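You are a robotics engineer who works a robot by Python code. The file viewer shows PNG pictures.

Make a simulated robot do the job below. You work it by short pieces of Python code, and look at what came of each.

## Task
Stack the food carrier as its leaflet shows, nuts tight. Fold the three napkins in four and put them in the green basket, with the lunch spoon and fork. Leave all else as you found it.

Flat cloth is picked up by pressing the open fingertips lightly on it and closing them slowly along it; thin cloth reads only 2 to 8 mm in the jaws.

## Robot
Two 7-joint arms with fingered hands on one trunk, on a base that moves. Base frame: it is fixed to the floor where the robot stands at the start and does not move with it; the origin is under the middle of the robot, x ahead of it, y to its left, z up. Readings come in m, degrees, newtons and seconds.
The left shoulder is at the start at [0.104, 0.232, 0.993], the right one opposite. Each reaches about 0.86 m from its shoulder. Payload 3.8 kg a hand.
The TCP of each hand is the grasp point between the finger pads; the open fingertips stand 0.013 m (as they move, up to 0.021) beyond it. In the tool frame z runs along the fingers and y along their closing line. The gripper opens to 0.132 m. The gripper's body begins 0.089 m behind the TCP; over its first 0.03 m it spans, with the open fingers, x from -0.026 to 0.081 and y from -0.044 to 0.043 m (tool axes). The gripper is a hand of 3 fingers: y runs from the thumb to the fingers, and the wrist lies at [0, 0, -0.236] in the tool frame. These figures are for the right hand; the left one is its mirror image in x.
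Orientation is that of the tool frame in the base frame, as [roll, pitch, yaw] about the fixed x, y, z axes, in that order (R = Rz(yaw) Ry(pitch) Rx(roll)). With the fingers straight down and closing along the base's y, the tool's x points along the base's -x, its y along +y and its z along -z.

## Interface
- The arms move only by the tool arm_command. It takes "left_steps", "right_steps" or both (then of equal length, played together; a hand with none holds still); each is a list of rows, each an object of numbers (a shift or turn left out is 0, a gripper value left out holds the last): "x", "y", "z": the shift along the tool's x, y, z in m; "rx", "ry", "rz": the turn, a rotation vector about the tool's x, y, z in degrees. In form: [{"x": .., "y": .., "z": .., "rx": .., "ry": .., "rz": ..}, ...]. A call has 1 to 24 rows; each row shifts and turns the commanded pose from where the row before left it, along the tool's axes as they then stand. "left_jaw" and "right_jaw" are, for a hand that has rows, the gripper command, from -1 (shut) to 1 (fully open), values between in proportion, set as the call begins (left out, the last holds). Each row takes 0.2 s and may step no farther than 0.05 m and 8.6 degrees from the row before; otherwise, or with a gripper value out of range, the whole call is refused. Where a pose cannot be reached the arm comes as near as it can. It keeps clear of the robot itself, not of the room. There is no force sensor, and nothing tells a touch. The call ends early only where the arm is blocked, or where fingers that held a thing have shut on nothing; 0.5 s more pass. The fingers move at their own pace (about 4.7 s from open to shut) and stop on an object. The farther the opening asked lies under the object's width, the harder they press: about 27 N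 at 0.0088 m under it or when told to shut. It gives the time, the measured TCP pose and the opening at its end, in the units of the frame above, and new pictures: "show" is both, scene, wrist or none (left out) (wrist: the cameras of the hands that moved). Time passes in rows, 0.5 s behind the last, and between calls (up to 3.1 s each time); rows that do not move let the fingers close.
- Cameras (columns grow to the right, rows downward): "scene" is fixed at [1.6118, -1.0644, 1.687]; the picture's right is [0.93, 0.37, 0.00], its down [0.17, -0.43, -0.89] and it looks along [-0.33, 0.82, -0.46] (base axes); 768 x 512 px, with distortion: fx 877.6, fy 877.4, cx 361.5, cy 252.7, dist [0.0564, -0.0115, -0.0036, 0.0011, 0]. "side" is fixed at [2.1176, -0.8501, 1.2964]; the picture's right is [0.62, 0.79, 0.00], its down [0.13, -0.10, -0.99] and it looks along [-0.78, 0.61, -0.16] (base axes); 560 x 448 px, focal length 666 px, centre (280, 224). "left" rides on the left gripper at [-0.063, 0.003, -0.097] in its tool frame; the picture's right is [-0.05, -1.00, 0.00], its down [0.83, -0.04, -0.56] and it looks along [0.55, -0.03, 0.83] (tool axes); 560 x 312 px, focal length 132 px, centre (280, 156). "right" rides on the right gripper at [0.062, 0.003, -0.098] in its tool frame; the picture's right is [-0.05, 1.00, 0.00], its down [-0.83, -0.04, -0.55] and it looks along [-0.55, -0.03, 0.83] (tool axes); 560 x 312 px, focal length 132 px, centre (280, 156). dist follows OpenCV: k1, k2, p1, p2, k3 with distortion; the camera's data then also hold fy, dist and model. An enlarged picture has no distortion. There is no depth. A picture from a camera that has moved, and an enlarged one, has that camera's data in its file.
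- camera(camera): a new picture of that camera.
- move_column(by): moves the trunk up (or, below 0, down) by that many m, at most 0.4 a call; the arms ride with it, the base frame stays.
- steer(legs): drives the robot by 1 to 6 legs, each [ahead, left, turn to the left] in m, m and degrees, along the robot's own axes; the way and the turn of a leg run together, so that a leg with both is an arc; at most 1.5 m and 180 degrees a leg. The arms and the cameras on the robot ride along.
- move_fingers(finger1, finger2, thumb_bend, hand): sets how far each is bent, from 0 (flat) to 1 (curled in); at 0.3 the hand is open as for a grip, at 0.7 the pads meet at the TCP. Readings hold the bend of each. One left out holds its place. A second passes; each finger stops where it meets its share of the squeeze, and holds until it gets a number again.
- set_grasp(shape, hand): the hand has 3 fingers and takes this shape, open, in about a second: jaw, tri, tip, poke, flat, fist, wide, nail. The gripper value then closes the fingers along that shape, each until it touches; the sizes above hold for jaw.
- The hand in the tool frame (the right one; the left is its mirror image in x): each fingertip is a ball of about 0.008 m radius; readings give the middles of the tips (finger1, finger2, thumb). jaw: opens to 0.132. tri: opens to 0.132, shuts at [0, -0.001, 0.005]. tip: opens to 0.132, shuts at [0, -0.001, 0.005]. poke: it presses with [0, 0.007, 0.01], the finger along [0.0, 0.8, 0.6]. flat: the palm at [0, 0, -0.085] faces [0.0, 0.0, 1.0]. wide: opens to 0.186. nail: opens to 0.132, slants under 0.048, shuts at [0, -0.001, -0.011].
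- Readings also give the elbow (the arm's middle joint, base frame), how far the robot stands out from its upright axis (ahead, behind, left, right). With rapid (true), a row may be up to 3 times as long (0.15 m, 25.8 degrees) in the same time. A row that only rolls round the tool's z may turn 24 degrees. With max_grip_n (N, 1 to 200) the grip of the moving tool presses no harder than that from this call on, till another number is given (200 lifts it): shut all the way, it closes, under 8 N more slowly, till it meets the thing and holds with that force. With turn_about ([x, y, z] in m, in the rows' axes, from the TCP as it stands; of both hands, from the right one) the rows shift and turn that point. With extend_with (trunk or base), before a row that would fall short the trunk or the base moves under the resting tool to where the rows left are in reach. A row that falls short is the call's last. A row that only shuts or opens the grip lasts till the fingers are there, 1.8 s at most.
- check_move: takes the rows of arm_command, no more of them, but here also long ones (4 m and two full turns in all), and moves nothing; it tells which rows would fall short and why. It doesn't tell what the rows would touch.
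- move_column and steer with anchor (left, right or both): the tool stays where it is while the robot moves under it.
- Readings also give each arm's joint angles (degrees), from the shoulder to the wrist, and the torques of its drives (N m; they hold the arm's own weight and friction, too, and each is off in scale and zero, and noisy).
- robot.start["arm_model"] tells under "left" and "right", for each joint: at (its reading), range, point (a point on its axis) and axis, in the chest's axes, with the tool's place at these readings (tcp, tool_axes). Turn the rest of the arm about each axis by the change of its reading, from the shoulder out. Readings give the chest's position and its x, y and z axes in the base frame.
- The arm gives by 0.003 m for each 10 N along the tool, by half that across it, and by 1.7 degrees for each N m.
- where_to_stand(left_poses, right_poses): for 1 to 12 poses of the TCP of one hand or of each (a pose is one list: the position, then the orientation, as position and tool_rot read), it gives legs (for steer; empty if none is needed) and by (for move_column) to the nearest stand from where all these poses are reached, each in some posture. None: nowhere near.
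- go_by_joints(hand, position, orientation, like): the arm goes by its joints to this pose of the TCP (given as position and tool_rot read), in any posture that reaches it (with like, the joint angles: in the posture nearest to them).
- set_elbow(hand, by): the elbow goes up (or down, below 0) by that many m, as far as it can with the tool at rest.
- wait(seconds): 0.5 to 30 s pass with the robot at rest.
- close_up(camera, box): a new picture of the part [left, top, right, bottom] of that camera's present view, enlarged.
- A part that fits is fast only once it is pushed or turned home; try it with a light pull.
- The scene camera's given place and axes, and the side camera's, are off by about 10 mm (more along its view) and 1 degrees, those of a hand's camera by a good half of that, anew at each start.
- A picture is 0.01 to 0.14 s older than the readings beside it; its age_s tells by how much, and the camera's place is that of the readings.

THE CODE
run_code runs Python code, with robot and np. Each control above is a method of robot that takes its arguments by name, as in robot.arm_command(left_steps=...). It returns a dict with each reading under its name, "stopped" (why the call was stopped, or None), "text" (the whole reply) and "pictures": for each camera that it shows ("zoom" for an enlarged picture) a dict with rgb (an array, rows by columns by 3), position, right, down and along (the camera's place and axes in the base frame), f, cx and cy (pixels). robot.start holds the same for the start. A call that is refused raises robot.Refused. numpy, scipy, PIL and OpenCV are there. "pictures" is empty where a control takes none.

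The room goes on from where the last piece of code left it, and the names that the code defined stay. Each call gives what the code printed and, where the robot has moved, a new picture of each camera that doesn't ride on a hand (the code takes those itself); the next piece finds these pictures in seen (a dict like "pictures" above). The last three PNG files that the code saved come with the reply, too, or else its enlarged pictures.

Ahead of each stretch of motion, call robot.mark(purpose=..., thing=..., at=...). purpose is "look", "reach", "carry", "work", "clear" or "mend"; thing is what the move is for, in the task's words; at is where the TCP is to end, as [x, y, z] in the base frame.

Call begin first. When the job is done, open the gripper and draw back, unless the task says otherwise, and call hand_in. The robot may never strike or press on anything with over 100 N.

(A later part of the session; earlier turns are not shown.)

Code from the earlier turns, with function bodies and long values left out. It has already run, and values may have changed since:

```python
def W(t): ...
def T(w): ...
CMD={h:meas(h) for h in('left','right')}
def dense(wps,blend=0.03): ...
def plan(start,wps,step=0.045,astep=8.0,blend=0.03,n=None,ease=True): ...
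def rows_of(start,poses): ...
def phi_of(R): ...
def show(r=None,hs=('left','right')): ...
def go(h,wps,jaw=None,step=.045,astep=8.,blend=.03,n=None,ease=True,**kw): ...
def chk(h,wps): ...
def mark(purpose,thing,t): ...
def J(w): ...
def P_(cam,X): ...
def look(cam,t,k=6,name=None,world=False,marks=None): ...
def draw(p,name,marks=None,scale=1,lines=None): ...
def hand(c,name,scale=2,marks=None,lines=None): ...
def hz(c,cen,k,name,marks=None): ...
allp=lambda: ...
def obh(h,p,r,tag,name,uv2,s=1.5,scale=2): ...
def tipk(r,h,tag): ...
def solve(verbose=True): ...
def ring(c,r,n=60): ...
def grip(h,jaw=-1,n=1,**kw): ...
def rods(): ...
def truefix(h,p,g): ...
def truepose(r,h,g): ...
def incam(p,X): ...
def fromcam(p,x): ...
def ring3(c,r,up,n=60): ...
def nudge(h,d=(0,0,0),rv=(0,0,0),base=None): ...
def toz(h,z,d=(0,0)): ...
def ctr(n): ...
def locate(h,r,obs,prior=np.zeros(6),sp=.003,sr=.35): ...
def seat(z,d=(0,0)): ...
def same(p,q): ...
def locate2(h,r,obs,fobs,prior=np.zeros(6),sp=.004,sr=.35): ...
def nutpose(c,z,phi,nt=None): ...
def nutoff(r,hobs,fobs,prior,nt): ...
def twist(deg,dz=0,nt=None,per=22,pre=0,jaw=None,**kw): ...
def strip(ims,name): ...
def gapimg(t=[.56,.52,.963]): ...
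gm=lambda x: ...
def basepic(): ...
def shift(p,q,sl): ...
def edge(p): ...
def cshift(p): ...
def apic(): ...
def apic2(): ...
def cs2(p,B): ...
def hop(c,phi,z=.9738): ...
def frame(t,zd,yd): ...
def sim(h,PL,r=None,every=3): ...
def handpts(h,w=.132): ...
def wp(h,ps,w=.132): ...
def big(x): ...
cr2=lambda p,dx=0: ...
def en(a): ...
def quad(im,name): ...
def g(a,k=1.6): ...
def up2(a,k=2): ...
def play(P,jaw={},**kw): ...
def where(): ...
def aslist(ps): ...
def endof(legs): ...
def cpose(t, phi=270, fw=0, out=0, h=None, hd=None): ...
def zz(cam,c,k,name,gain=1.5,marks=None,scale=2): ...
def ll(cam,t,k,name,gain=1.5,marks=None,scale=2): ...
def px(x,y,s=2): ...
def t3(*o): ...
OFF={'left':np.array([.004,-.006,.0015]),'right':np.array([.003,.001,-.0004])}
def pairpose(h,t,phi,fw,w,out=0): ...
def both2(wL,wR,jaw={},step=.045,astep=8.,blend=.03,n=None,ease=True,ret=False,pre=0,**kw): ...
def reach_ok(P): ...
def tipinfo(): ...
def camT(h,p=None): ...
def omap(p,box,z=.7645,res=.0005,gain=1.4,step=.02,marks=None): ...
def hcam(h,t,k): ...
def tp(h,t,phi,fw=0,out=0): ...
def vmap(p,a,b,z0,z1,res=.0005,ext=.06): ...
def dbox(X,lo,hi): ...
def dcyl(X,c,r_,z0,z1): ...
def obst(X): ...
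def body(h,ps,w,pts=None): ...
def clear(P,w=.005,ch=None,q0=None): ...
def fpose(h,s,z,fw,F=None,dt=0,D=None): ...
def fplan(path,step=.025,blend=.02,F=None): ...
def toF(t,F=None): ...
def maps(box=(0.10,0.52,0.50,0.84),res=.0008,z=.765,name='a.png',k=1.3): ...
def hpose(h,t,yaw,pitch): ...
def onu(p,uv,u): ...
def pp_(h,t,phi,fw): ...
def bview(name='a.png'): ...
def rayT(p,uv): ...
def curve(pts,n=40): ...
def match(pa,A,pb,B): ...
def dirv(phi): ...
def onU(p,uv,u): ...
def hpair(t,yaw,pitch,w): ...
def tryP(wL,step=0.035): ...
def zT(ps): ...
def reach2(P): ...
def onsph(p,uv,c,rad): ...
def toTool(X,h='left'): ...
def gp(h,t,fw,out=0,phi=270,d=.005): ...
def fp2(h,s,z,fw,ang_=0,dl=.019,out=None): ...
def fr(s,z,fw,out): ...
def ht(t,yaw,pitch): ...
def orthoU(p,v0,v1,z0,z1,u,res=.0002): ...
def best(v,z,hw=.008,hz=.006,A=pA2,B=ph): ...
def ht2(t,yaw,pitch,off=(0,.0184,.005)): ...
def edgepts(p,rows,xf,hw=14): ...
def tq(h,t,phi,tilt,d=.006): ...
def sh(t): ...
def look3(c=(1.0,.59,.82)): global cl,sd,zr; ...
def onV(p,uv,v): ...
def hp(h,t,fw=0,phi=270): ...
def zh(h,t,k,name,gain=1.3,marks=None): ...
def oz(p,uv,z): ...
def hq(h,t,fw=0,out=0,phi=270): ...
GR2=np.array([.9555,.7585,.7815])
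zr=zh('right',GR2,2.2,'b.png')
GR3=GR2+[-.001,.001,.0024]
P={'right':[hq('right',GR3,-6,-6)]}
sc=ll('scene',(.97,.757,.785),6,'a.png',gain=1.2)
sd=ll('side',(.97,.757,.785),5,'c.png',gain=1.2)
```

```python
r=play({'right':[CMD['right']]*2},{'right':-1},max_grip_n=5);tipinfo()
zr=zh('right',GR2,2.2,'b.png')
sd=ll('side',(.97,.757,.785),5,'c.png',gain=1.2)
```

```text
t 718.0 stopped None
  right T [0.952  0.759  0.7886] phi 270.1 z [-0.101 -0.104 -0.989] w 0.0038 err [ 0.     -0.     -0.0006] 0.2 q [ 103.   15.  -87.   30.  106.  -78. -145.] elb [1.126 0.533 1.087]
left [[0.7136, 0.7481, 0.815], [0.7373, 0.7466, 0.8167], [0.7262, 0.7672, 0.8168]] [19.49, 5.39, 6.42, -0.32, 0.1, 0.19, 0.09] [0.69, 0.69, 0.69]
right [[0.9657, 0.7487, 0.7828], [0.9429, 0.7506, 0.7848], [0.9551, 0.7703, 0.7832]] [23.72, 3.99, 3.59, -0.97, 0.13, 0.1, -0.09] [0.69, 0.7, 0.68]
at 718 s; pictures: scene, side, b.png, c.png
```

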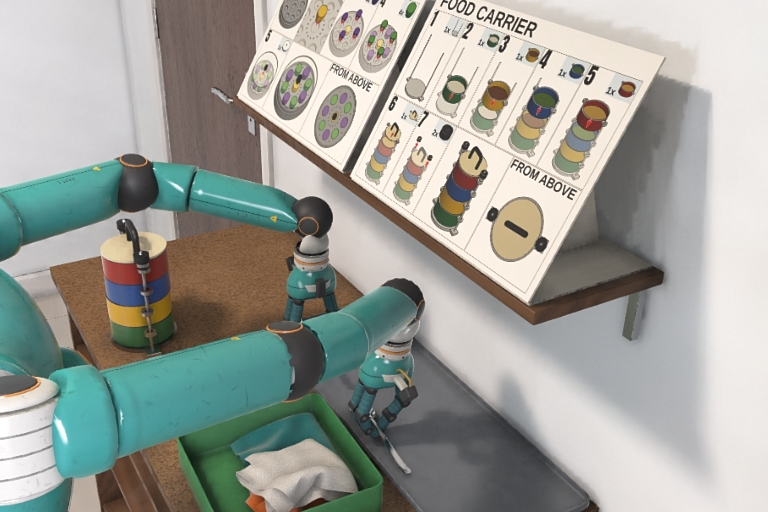

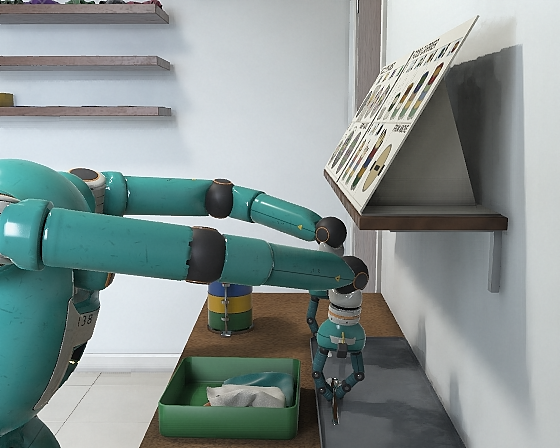

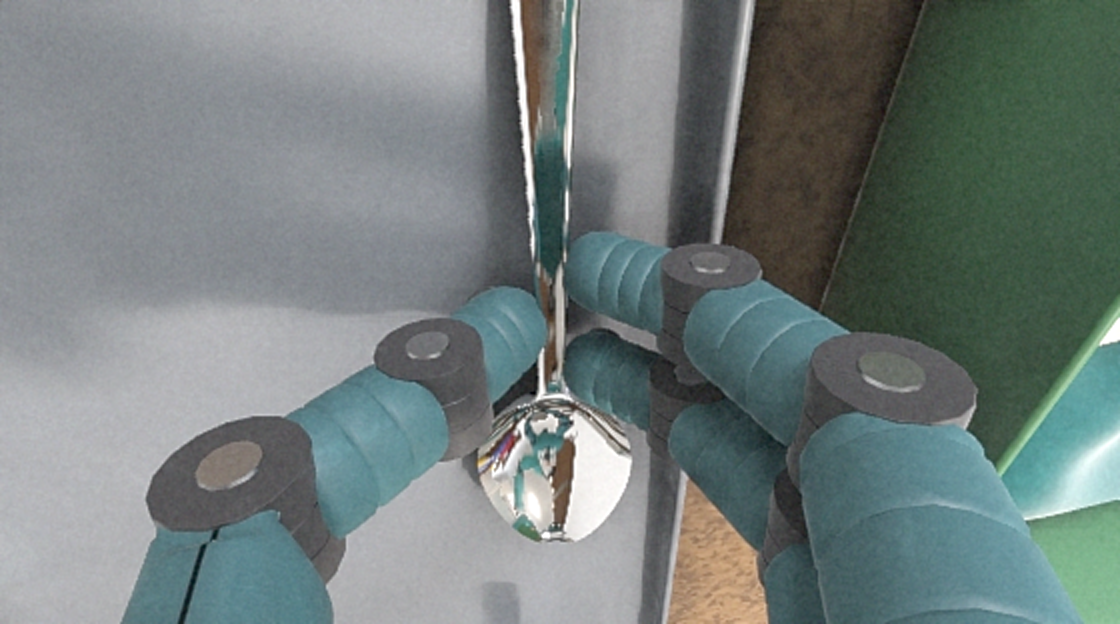

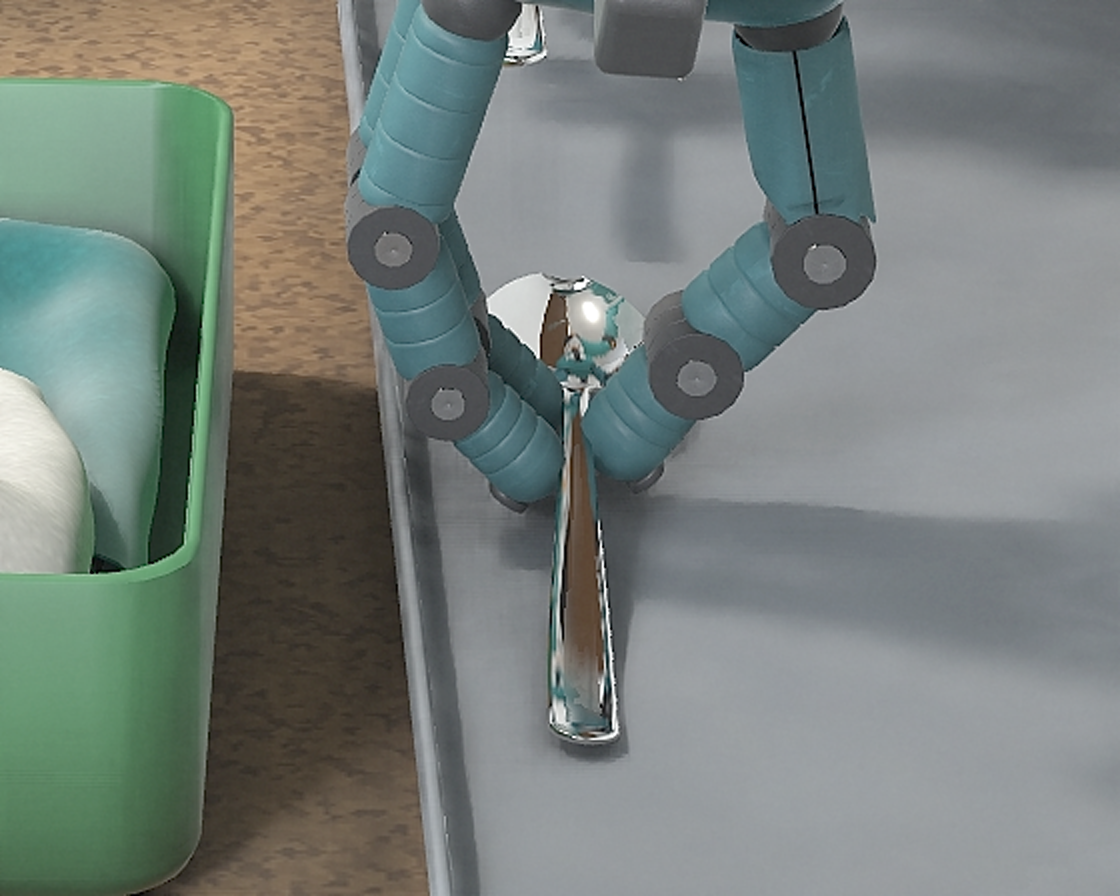

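```python
mark('carry','spoon',GR3+[0,0,.045])
zs=[.005,.012,.020,.030,.040]
P={'right':[hq('right',GR3+[0,-.001*i,z],-6+i*.75,-6) for i,z in enumerate(zs)]}
print(reach2(P));clear(P,.005)
r=play(P);tipinfo()
zr=zh('right',GR3+[0,0,.04],1.5,'b.png')
sd=ll('side',(.97,.757,.82),4.5,'c.png',gain=1.2)
sc=ll('scene',(.97,.757,.82),5.5,'a.png',gain=1.2)
```

```text
True
right {'shelf': (0.045, 4, 25), 'basket': (0.027, 1, 3)} ik 0.0 q [104, 16, -87, 31, 104, -78, -144] [107, 24, -87, 47, 106, -76, -136]
t 719.4 stopped None
  right T [0.9526 0.755  0.8289] phi 270.0 z [-0.105 -0.057 -0.993] w 0.0038 err [ 0.0006  0.0002 -0.0004] 0.3 q [ 107.   24.  -89.   47.  106.  -76. -136.] elb [1.163 0.542 1.122]
left [[0.7135, 0.7482, 0.8152], [0.7372, 0.7467, 0.8169], [0.7262, 0.7673, 0.817]] [19.07, 5.28, 6.36, -0.6, 0.09, 0.13, 0.06] [0.69, 0.69, 0.69]
right [[0.9676, 0.7467, 0.8227], [0.9435, 0.7467, 0.8247], [0.9557, 0.7665, 0.824]] [23.28, 4.09, 5.09, -1.71, 0.19, 0.0, -0.12] [0.69, 0.7, 0.68]
at 719 s; pictures: scene, side, b.png, c.png, a.png
```

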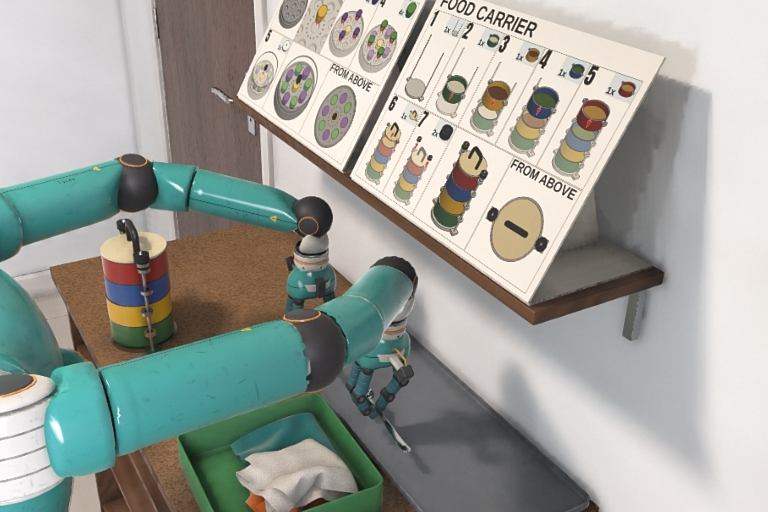

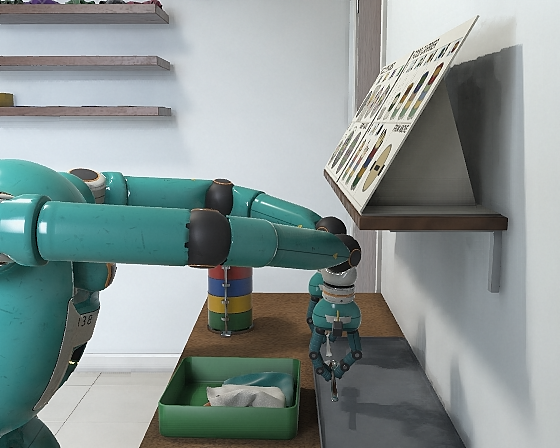

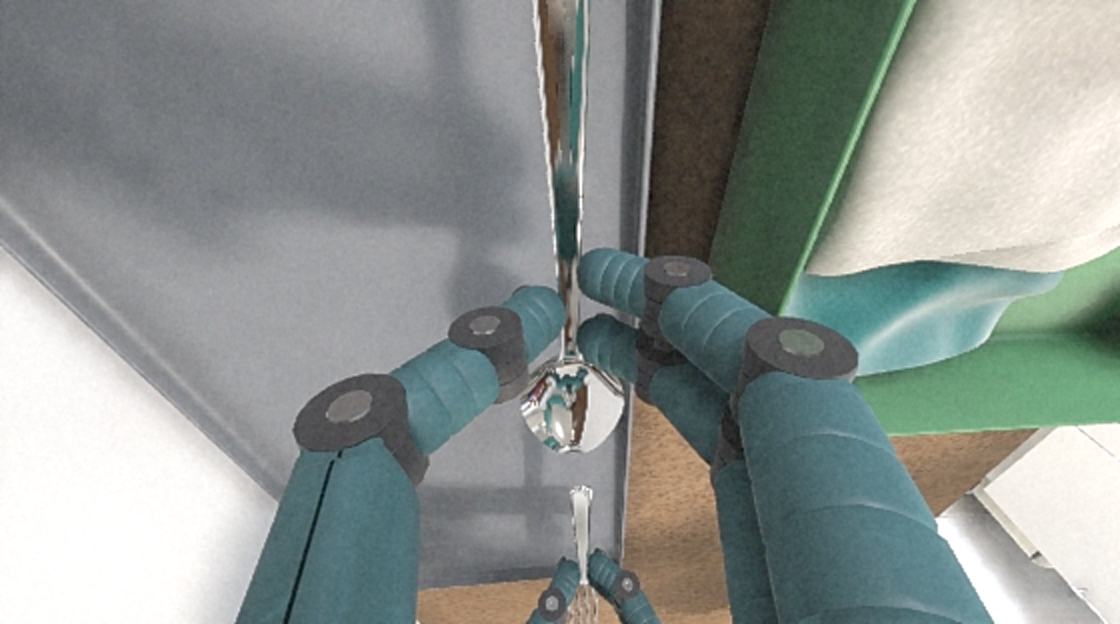

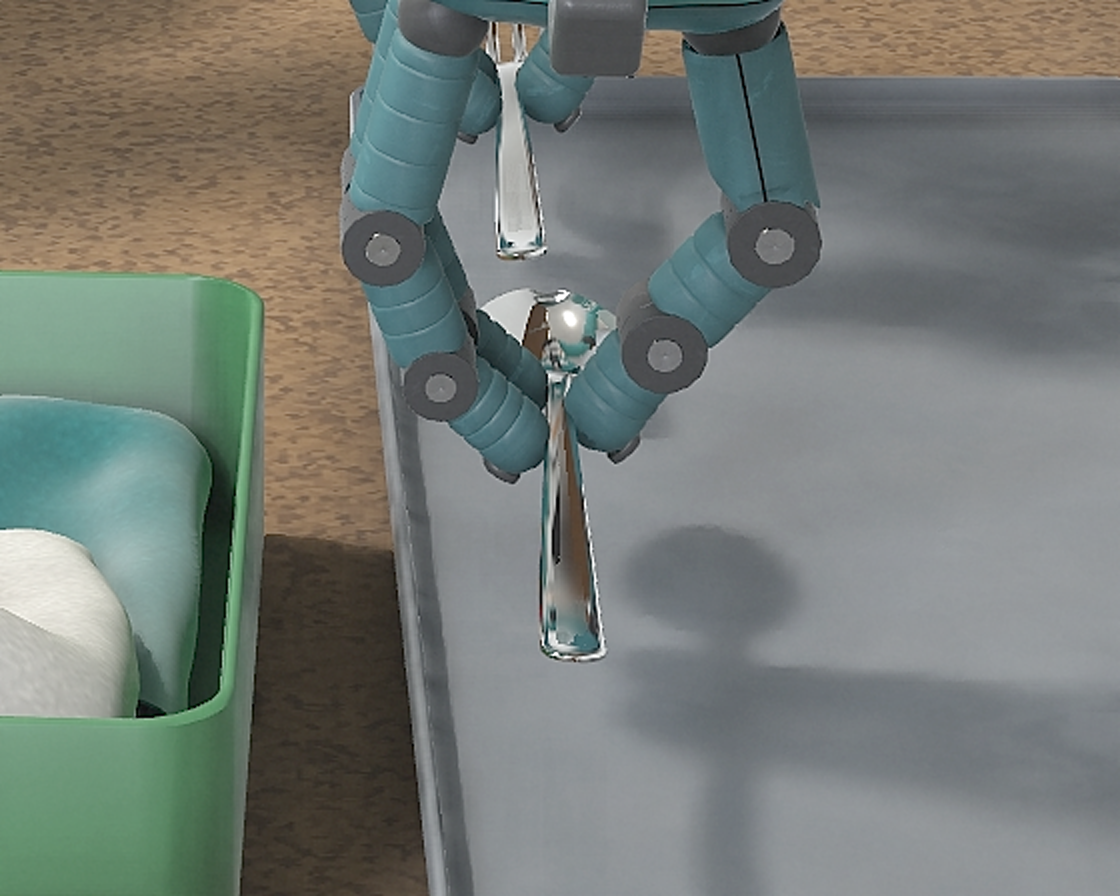

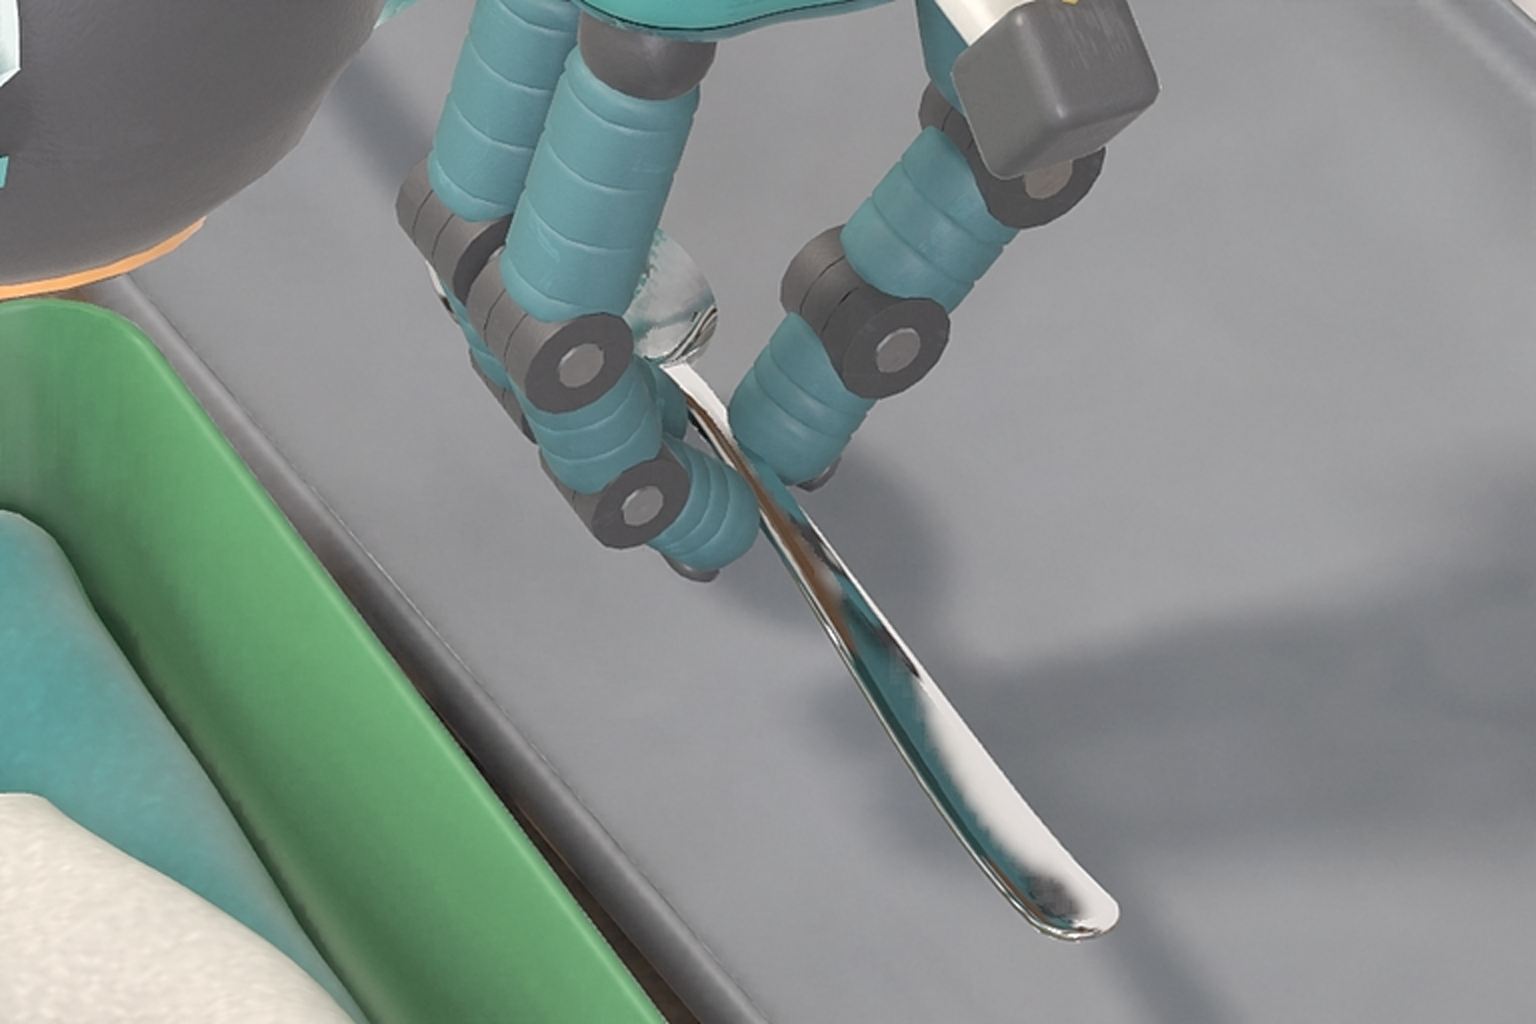

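```python
print('end',end=' ');E_=t3((sc,px(1092,933)),(sd,px(575,660)))
print('neck',end=' ');N_=t3((sc,px(675,365)),(sd,px(560,372)))
print('tip',end=' ');T_=t3((sd,px(550,293)),(zr,px(570,452)))
print('thumb',end=' ');th=t3((sc,px(785,430)),(sd,px(605,413)))
def inhand(X,h): p,R=CMD[h];return (W(np.array(X)-OFF[h])-p)@R
def outhand(L,ps,h): return T(ps[0]+np.array(L)@ps[1].T)+OFF[h]
ax=(N_-E_)/np.linalg.norm(N_-E_)
TIP=N_+[-.0595,.001,-.004];BOT=N_+[-.028,0,-.0175]
SPL=np.array([inhand(x,'right') for x in (TIP,BOT,N_,E_)])
# basket inside from the scene picture
sb=ll('scene',(.99,.50,.79),3.5,'a.png',gain=1.2,marks=[W(x) for x in [(.88,.452,.823),(1.108,.452,.823),(.88,.686,.823),(.883,.456,.766),(.883,.52,.766)]])
for out in(-6,-3,0):
    ps=hq('right',(.982,.494,.785),-18,out,270);print(out,outhand(SPL,ps,'right').round(4).tolist())
```

```text
end [1.0638 0.754  0.8141] [0.0, 0.0]
neck [0.9391 0.7589 0.8251] [0.0001, 0.0001]
tip [0.8624 0.7611 0.8144] [0.0005, 0.0005]
thumb [0.9573 0.7672 0.8228] [0.0001, 0.0001]
-6 [[0.9071, 0.4975, 0.7811], [0.9386, 0.4931, 0.7683], [0.9666, 0.4976, 0.7852], [1.0913, 0.49, 0.7759]]
-3 [[0.9074, 0.4963, 0.7774], [0.9395, 0.4924, 0.7662], [0.9666, 0.4973, 0.7845], [1.0917, 0.4917, 0.7814]]
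0 [[0.9078, 0.4951, 0.7737], [0.9406, 0.4917, 0.7641], [0.9666, 0.4971, 0.7837], [1.0918, 0.4935, 0.7869]]
at 719 s; pictures: a.png
```

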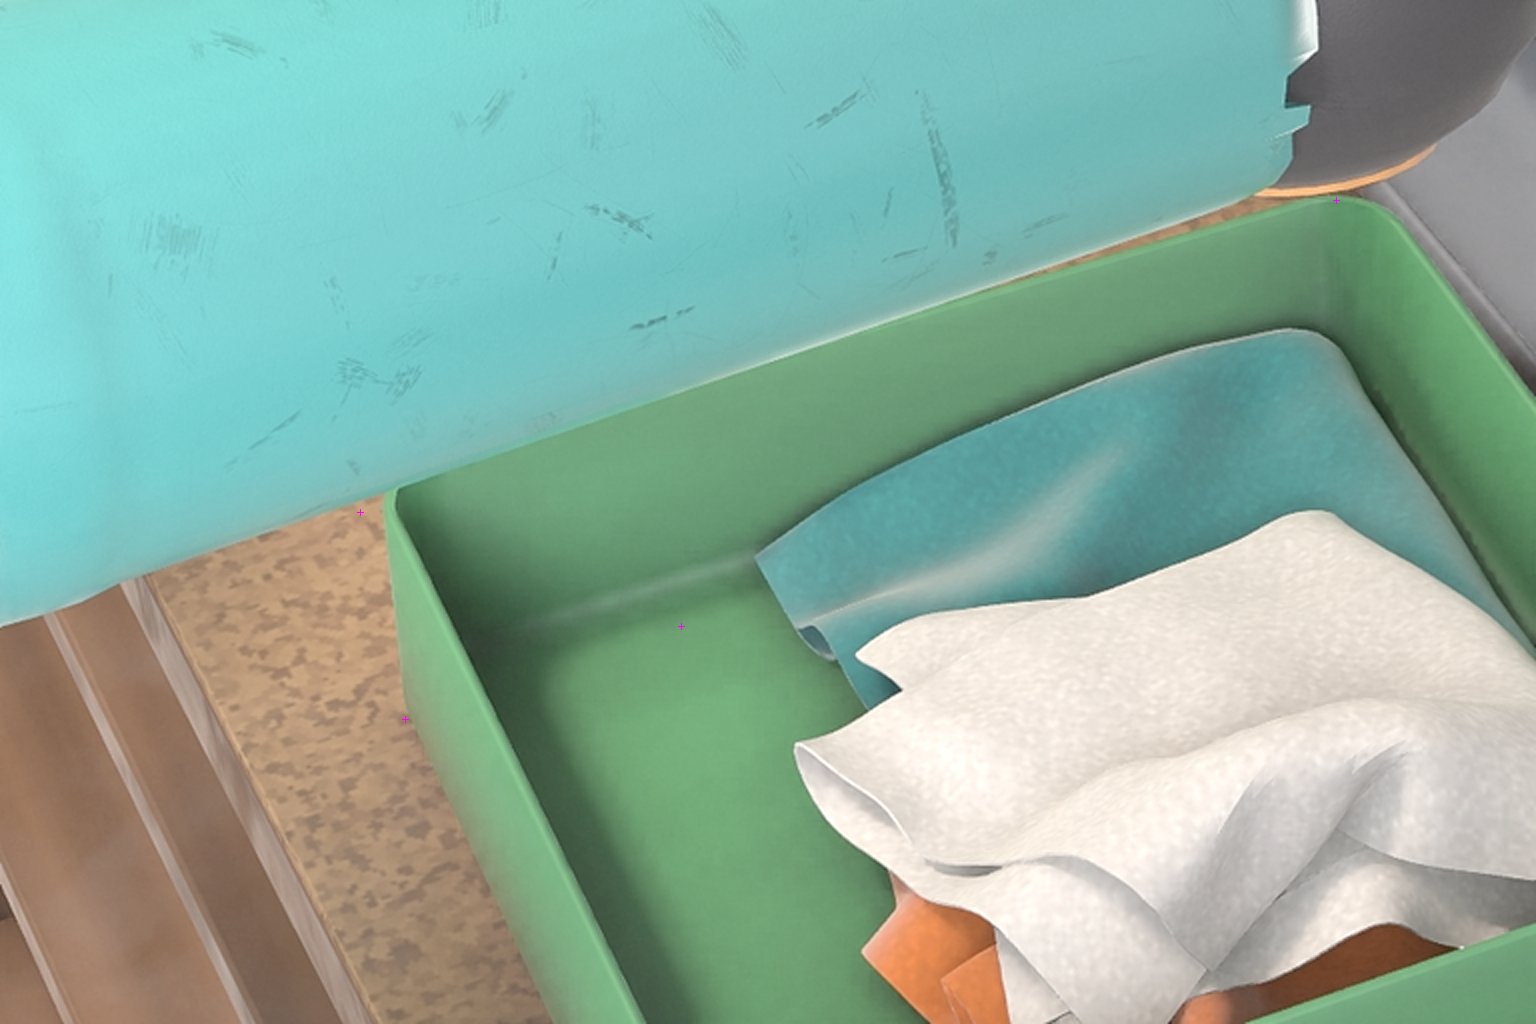

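```python
for n,uv in [('near inner',(428,560)),('near inner',(540,790)),('near inner',(640,1005)),('near outer',(412,565)),('near outer',(625,1010)),('left top',(600,413)),('left top',(1000,284))]: print(n,oz(sb,uv,.823))
print('floor left',oz(sb,(650,592),.766),oz(sb,(650,592),.77))
sb2=ll('side',(1.0,.52,.80),3.6,'b.png',gain=1.2)
```

```text
near inner [0.902  0.4597 0.823 ]
near inner [0.9808 0.4564 0.823 ]
near inner [1.0476 0.4527 0.823 ]
near outer [0.9019 0.4562 0.823 ]
near outer [1.0475 0.4497 0.823 ]
left top [0.8727 0.5091 0.823 ]
left top [0.8722 0.6049 0.823 ]
floor left [0.8688 0.5181 0.766 ] [0.8734 0.5166 0.77  ]
at 719 s; pictures: b.png
```

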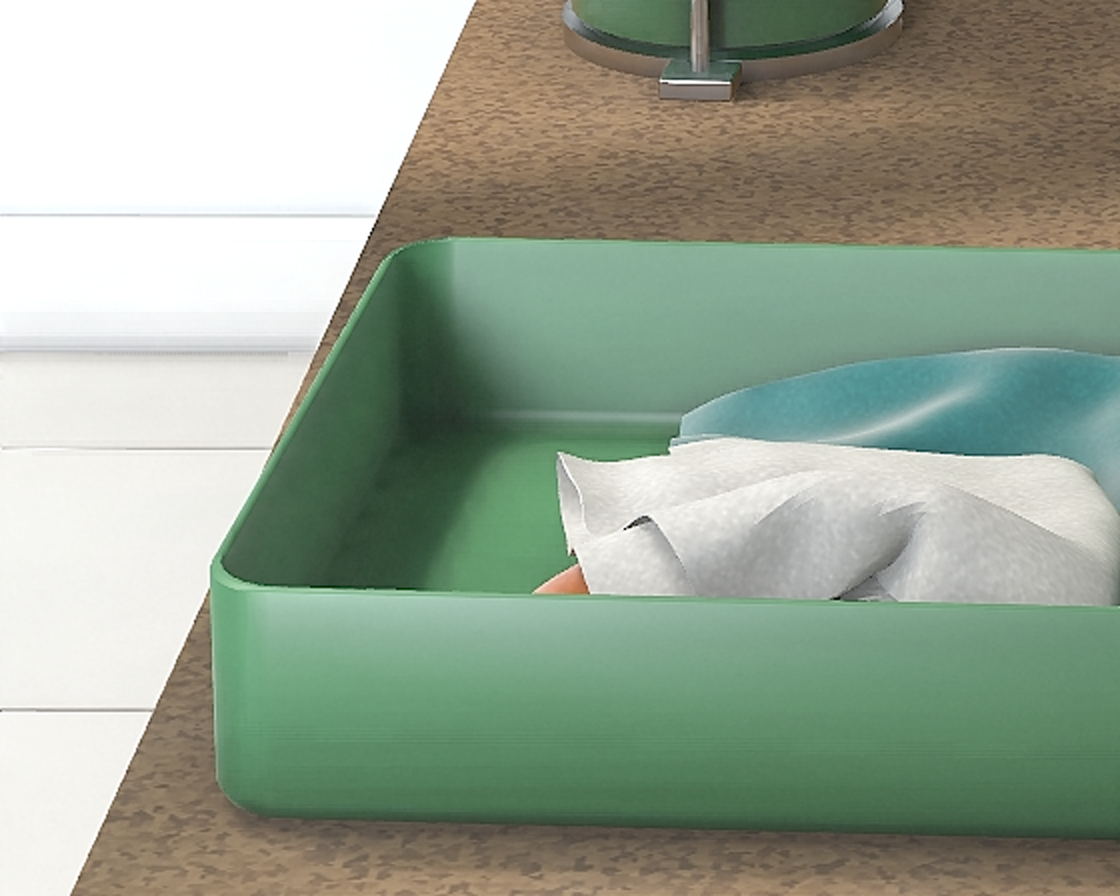

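```python
print('near inner');match(sb,[(428,560),(540,790),(640,1005)],sb2,[(392,260),(350,335),(300,424),(250,513),(222,563)])
for uv in [(375,290),(320,388),(240,531)]: print([oz(sb2,uv,z) for z in(.823,.827)])
print('left',[oz(sb2,(600,241),z) for z in(.823,.827)],[oz(sb,(600,413),z) for z in(.823,.827)])
print('right',[oz(sb2,(500,595),z) for z in(.823,.827)])
```

```text
near inner
(428, 560) [([0.9045, 0.459, 0.8251], 0.0, [382, 276])]
(540, 790) [([0.9831, 0.4557, 0.8251], 0.0002, [322, 383])]
(640, 1005) [([1.0487, 0.4524, 0.8241], 0.0002, [263, 488])]
[array([0.9089, 0.4576, 0.823 ]), array([0.9195, 0.4594, 0.827 ])]
[array([0.9802, 0.4547, 0.823 ]), array([0.9902, 0.4565, 0.827 ])]
[array([1.0716, 0.451 , 0.823 ]), array([1.0808, 0.4528, 0.827 ])]
left [array([0.8694, 0.5155, 0.823 ]), array([0.8803, 0.5168, 0.827 ])] [array([0.8727, 0.5091, 0.823 ]), array([0.8776, 0.5076, 0.827 ])]
right [array([1.1074, 0.5193, 0.823 ]), array([1.1163, 0.5206, 0.827 ])]
at 719 s; pictures: none, as the robot has not moved
```

```python
SB=np.array([.986,.496,.7835])
wR=[hq('right',(.957,.742,.858),0,-6),hq('right',(.965,.68,.876),-2,-6),hq('right',(.98,.55,.872),-13,-7),hq('right',SB+[0,0,.058],-17,-8)]
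P={'right':plan(CMD['right'],wR,.028,5,.03)}
PP={'right':P['right'],'left':[CMD['left']]*len(P['right'])}
print(len(P['right']),reach2(P));clear(PP,.005)
for a in P['right']: print(outhand(SPL,a,'right')[[1,3]].round(3).tolist())
clear({'right':[hq('right',SB,-17,-8)]},.014);print(outhand(SPL,hq('right',SB,-17,-8),'right').round(4))
```

```text
12 True
right {'shelf': (0.03, 1, 24), 'basket': (0.026, 11, 0)} ik 0.0001 q [107, 27, -91, 53, 104, -75, -132] [112, 49, -89, 113, 109, -66, -98]
left {'carrier': (0.074, 11, 31), 'shelf': (0.054, 0, 25)} ik 0.0 q [97, 50, -80, 64, -87, 79, 34] [97, 50, -80, 64, -87, 79, 34]
hands 0.17
[[0.912, 0.754, 0.82], [1.065, 0.749, 0.826]]
[[0.914, 0.74, 0.84], [1.067, 0.734, 0.847]]
[[0.918, 0.716, 0.851], [1.07, 0.71, 0.857]]
[[0.921, 0.69, 0.856], [1.073, 0.685, 0.863]]
[[0.924, 0.663, 0.859], [1.077, 0.658, 0.865]]
[[0.927, 0.636, 0.858], [1.08, 0.631, 0.864]]
[[0.93, 0.609, 0.858], [1.083, 0.605, 0.863]]
[[0.933, 0.582, 0.857], [1.086, 0.578, 0.862]]
[[0.936, 0.556, 0.854], [1.089, 0.551, 0.858]]
[[0.938, 0.531, 0.845], [1.091, 0.526, 0.849]]
[[0.941, 0.507, 0.833], [1.094, 0.503, 0.835]]
[[0.942, 0.496, 0.826], [1.095, 0.491, 0.829]]
right {'basket': (0.004, 0, 3)} ik 0.0001 q [101, 45, -94, 110, 101, -63, -99] [101, 45, -94, 110, 101, -63, -99]
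[[0.9111 0.5004 0.7822]
 [0.9421 0.4958 0.7683]
 [0.9707 0.4997 0.7843]
 [1.0949 0.491  0.7707]]
at 719 s; pictures: scene, side
```

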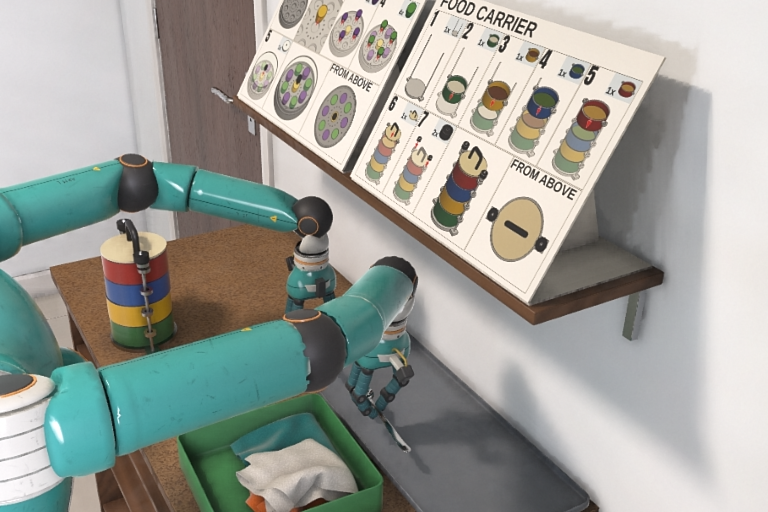

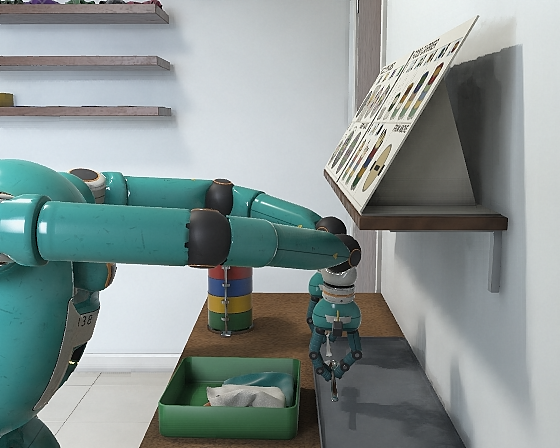

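```python
mark('carry','spoon',SB+[0,0,.005])
r=play(P);tipinfo()
zr=zh('right',SB+[0,0,.03],1.25,'b.png')
sd=ll('side',(1.0,.52,.82),4,'c.png',gain=1.2)
sc=ll('scene',(.99,.50,.82),3.5,'a.png',gain=1.2)
```

```text
t 722.2 stopped None
  right T [0.9839 0.4968 0.8463] phi 270.2 z [-0.138 -0.294 -0.946] w 0.0038 err [ 0.0002  0.0004 -0.0003] 0.3 q [106.  48. -90. 112. 107. -67. -98.] elb [1.299 0.524 1.158]
left [[0.7137, 0.7486, 0.8158], [0.7374, 0.7471, 0.8175], [0.7263, 0.7677, 0.8177]] [18.27, 4.9, 5.9, -0.65, 0.12, 0.09, 0.06] [0.69, 0.69, 0.69]
right [[0.9988, 0.4874, 0.8421], [0.9747, 0.488, 0.8448], [0.9869, 0.507, 0.8389]] [17.31, 3.49, 6.18, -0.28, 0.39, 0.18, -0.08] [0.69, 0.7, 0.68]
at 722 s; pictures: scene, side, b.png, c.png, a.png
```

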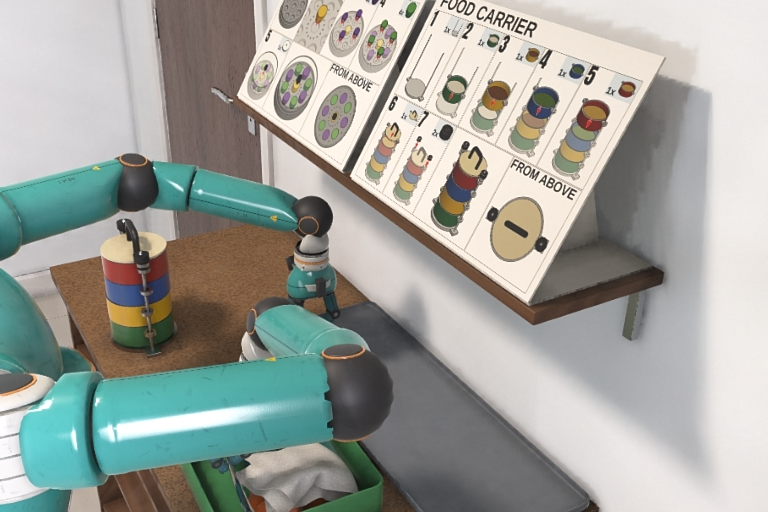

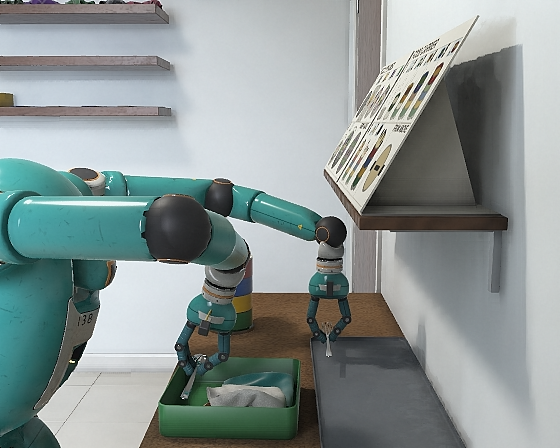

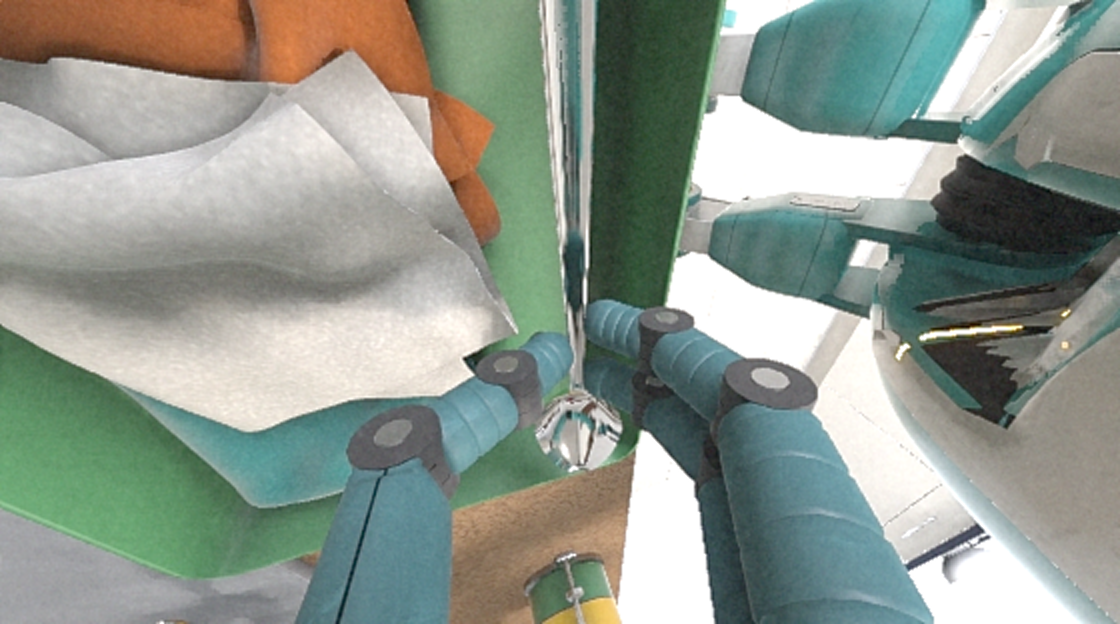

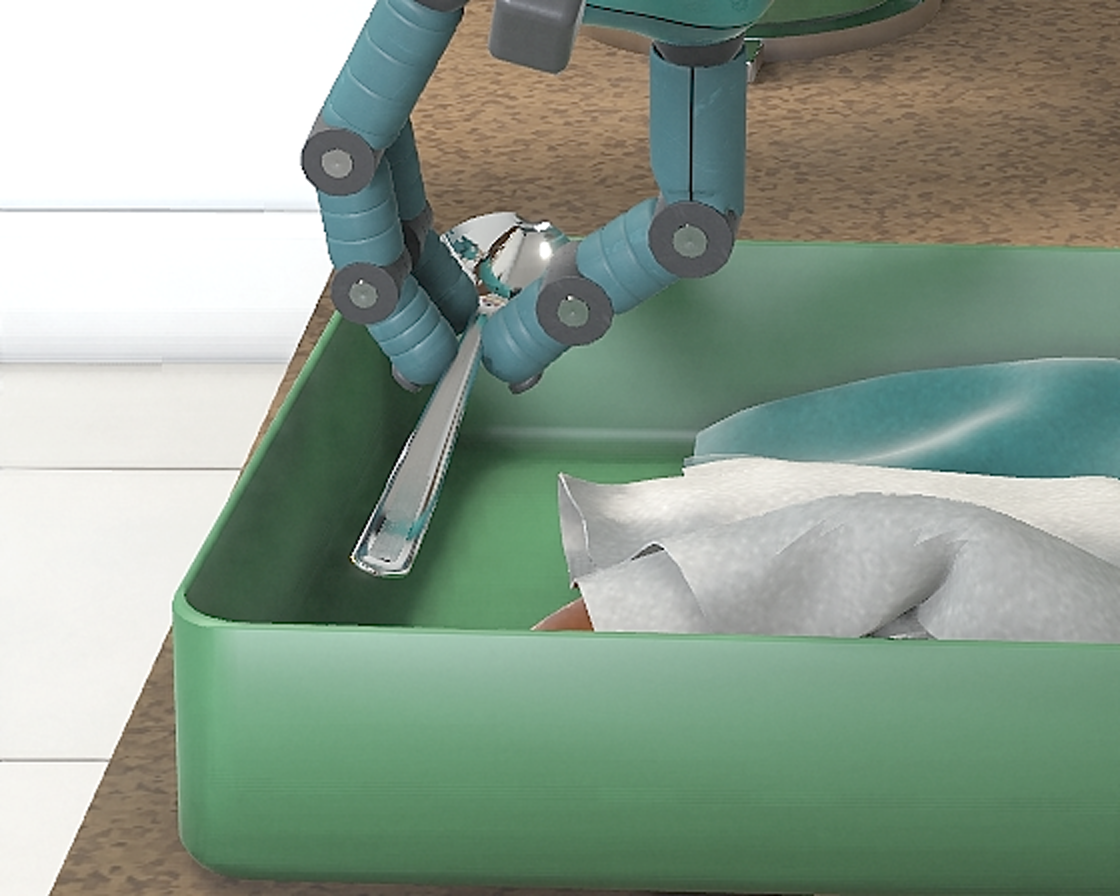

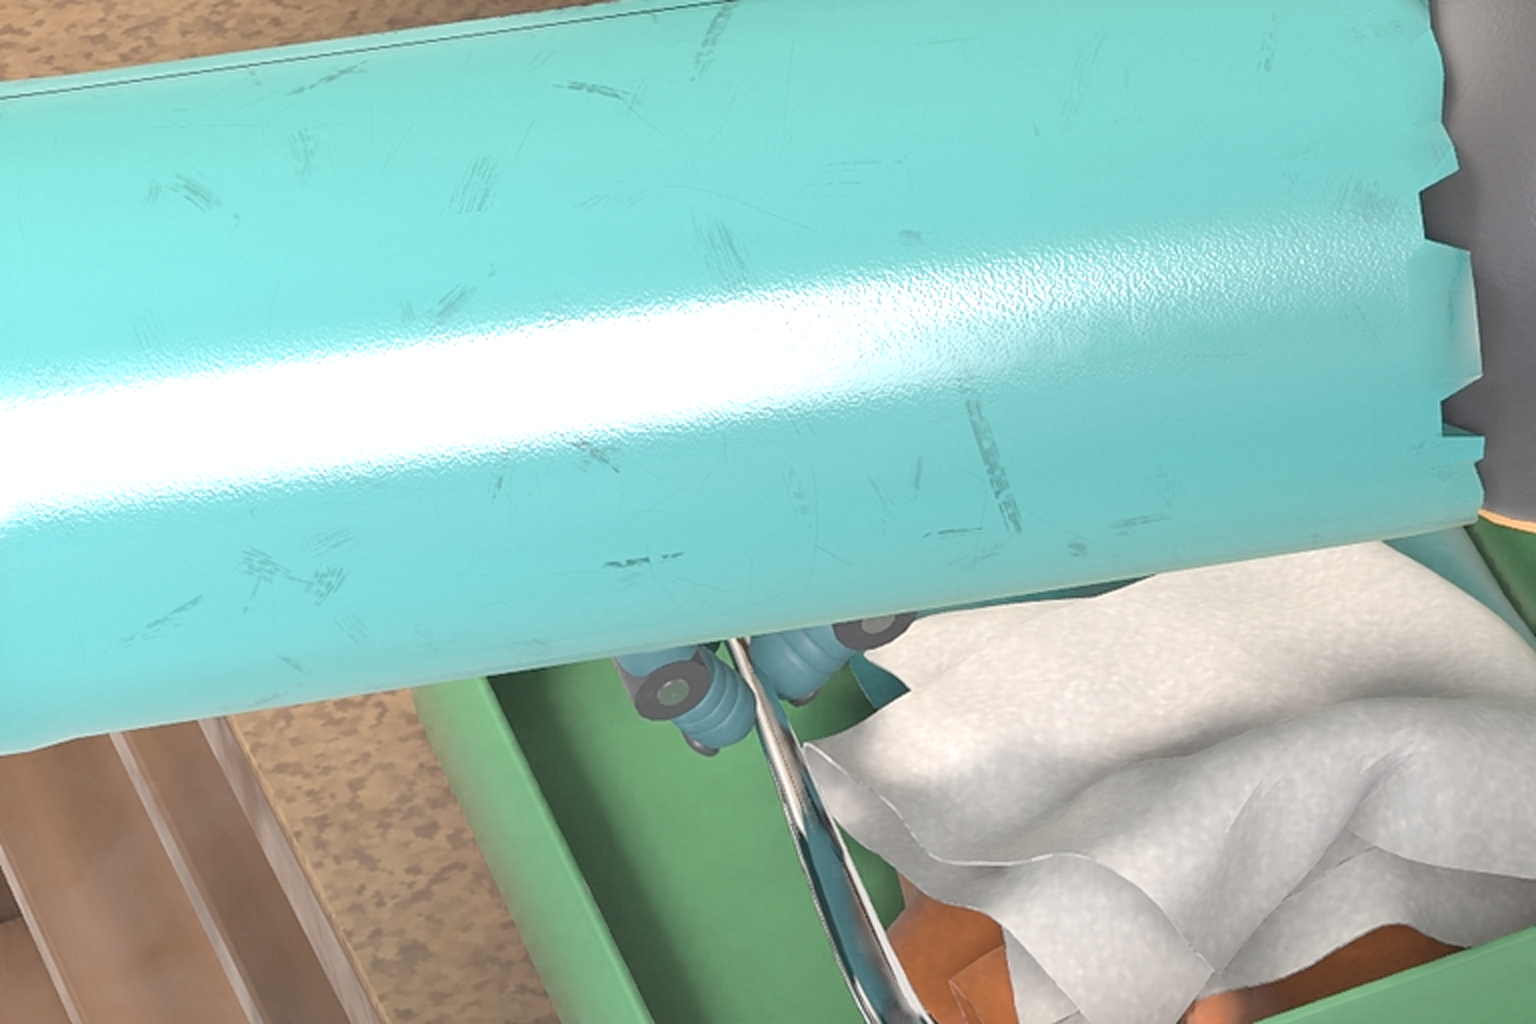

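```python
print('f1',end=' ');t3((sc,px(722,715)),(sd,px(425,353)))
print('thumb',end=' ');t3((sc,px(785,668)),(sd,px(512,349)))
print('distal joint outer face',end=' ');t3((sc,px(673,692)),(sd,px(362,296)))
print('mid joint',onU(sd,px(336,164),1.012).round(4),'outer',onU(sd,px(301,160),1.012).round(4))
print('end',[onU(sd,px(378,574),u).round(4) for u in(1.09,1.097,1.104)])
print('F',end=' ');t3((sc,px(806,746)),(sd,px(560,475)),(zr,px(517,333)))
```

```text
f1 [0.9976 0.4886 0.8422] [0.0, 0.0]
thumb [0.9857 0.5069 0.8383] [0.0004, 0.0004]
distal joint outer face [1.0061 0.476  0.8595] [0.0004, 0.0004]
mid joint [1.012  0.4714 0.8929] outer [1.012  0.4634 0.8938]
end [array([1.09  , 0.4919, 0.8283]), array([1.097 , 0.4931, 0.8313]), array([1.104 , 0.4942, 0.8344])]
F [0.9709 0.5154 0.8014] [0.0006, 0.0006, 0.0007]
at 722 s; pictures: none, as the robot has not moved
```

```python
SB=np.array([.9865,.492,.7835])
P={'right':plan(CMD['right'],[hq('right',SB+[0,0,.03],-17,-8),hq('right',SB,-17,-8)],.016,5,.01)}
print(len(P['right']),reach2(P))
r=play(P);tipinfo()
zr=zh('right',SB,1.25,'b.png')
sd=ll('side',(1.0,.52,.80),4,'c.png',gain=1.2)
```

```text
5 True
t 723.8 stopped None
  right T [0.9843 0.4924 0.7877] phi 270.2 z [-0.139 -0.286 -0.948] w 0.0038 err [ 0.0001 -0.     -0.0009] 0.3 q [100.  46. -94. 110. 100. -63. -98.] elb [1.293 0.525 1.121]
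left [[0.7136, 0.7484, 0.8152], [0.7373, 0.7469, 0.8169], [0.7263, 0.7675, 0.817]] [18.86, 5.27, 6.24, -0.67, 0.1, 0.19, 0.09] [0.69, 0.69, 0.69]
right [[0.9991, 0.483, 0.7834], [0.975, 0.4836, 0.7861], [0.9872, 0.5026, 0.7804]] [18.42, 4.34, 6.12, 1.12, 0.34, 0.11, -0.09] [0.69, 0.7, 0.68]
at 724 s; pictures: scene, side, b.png, c.png
```

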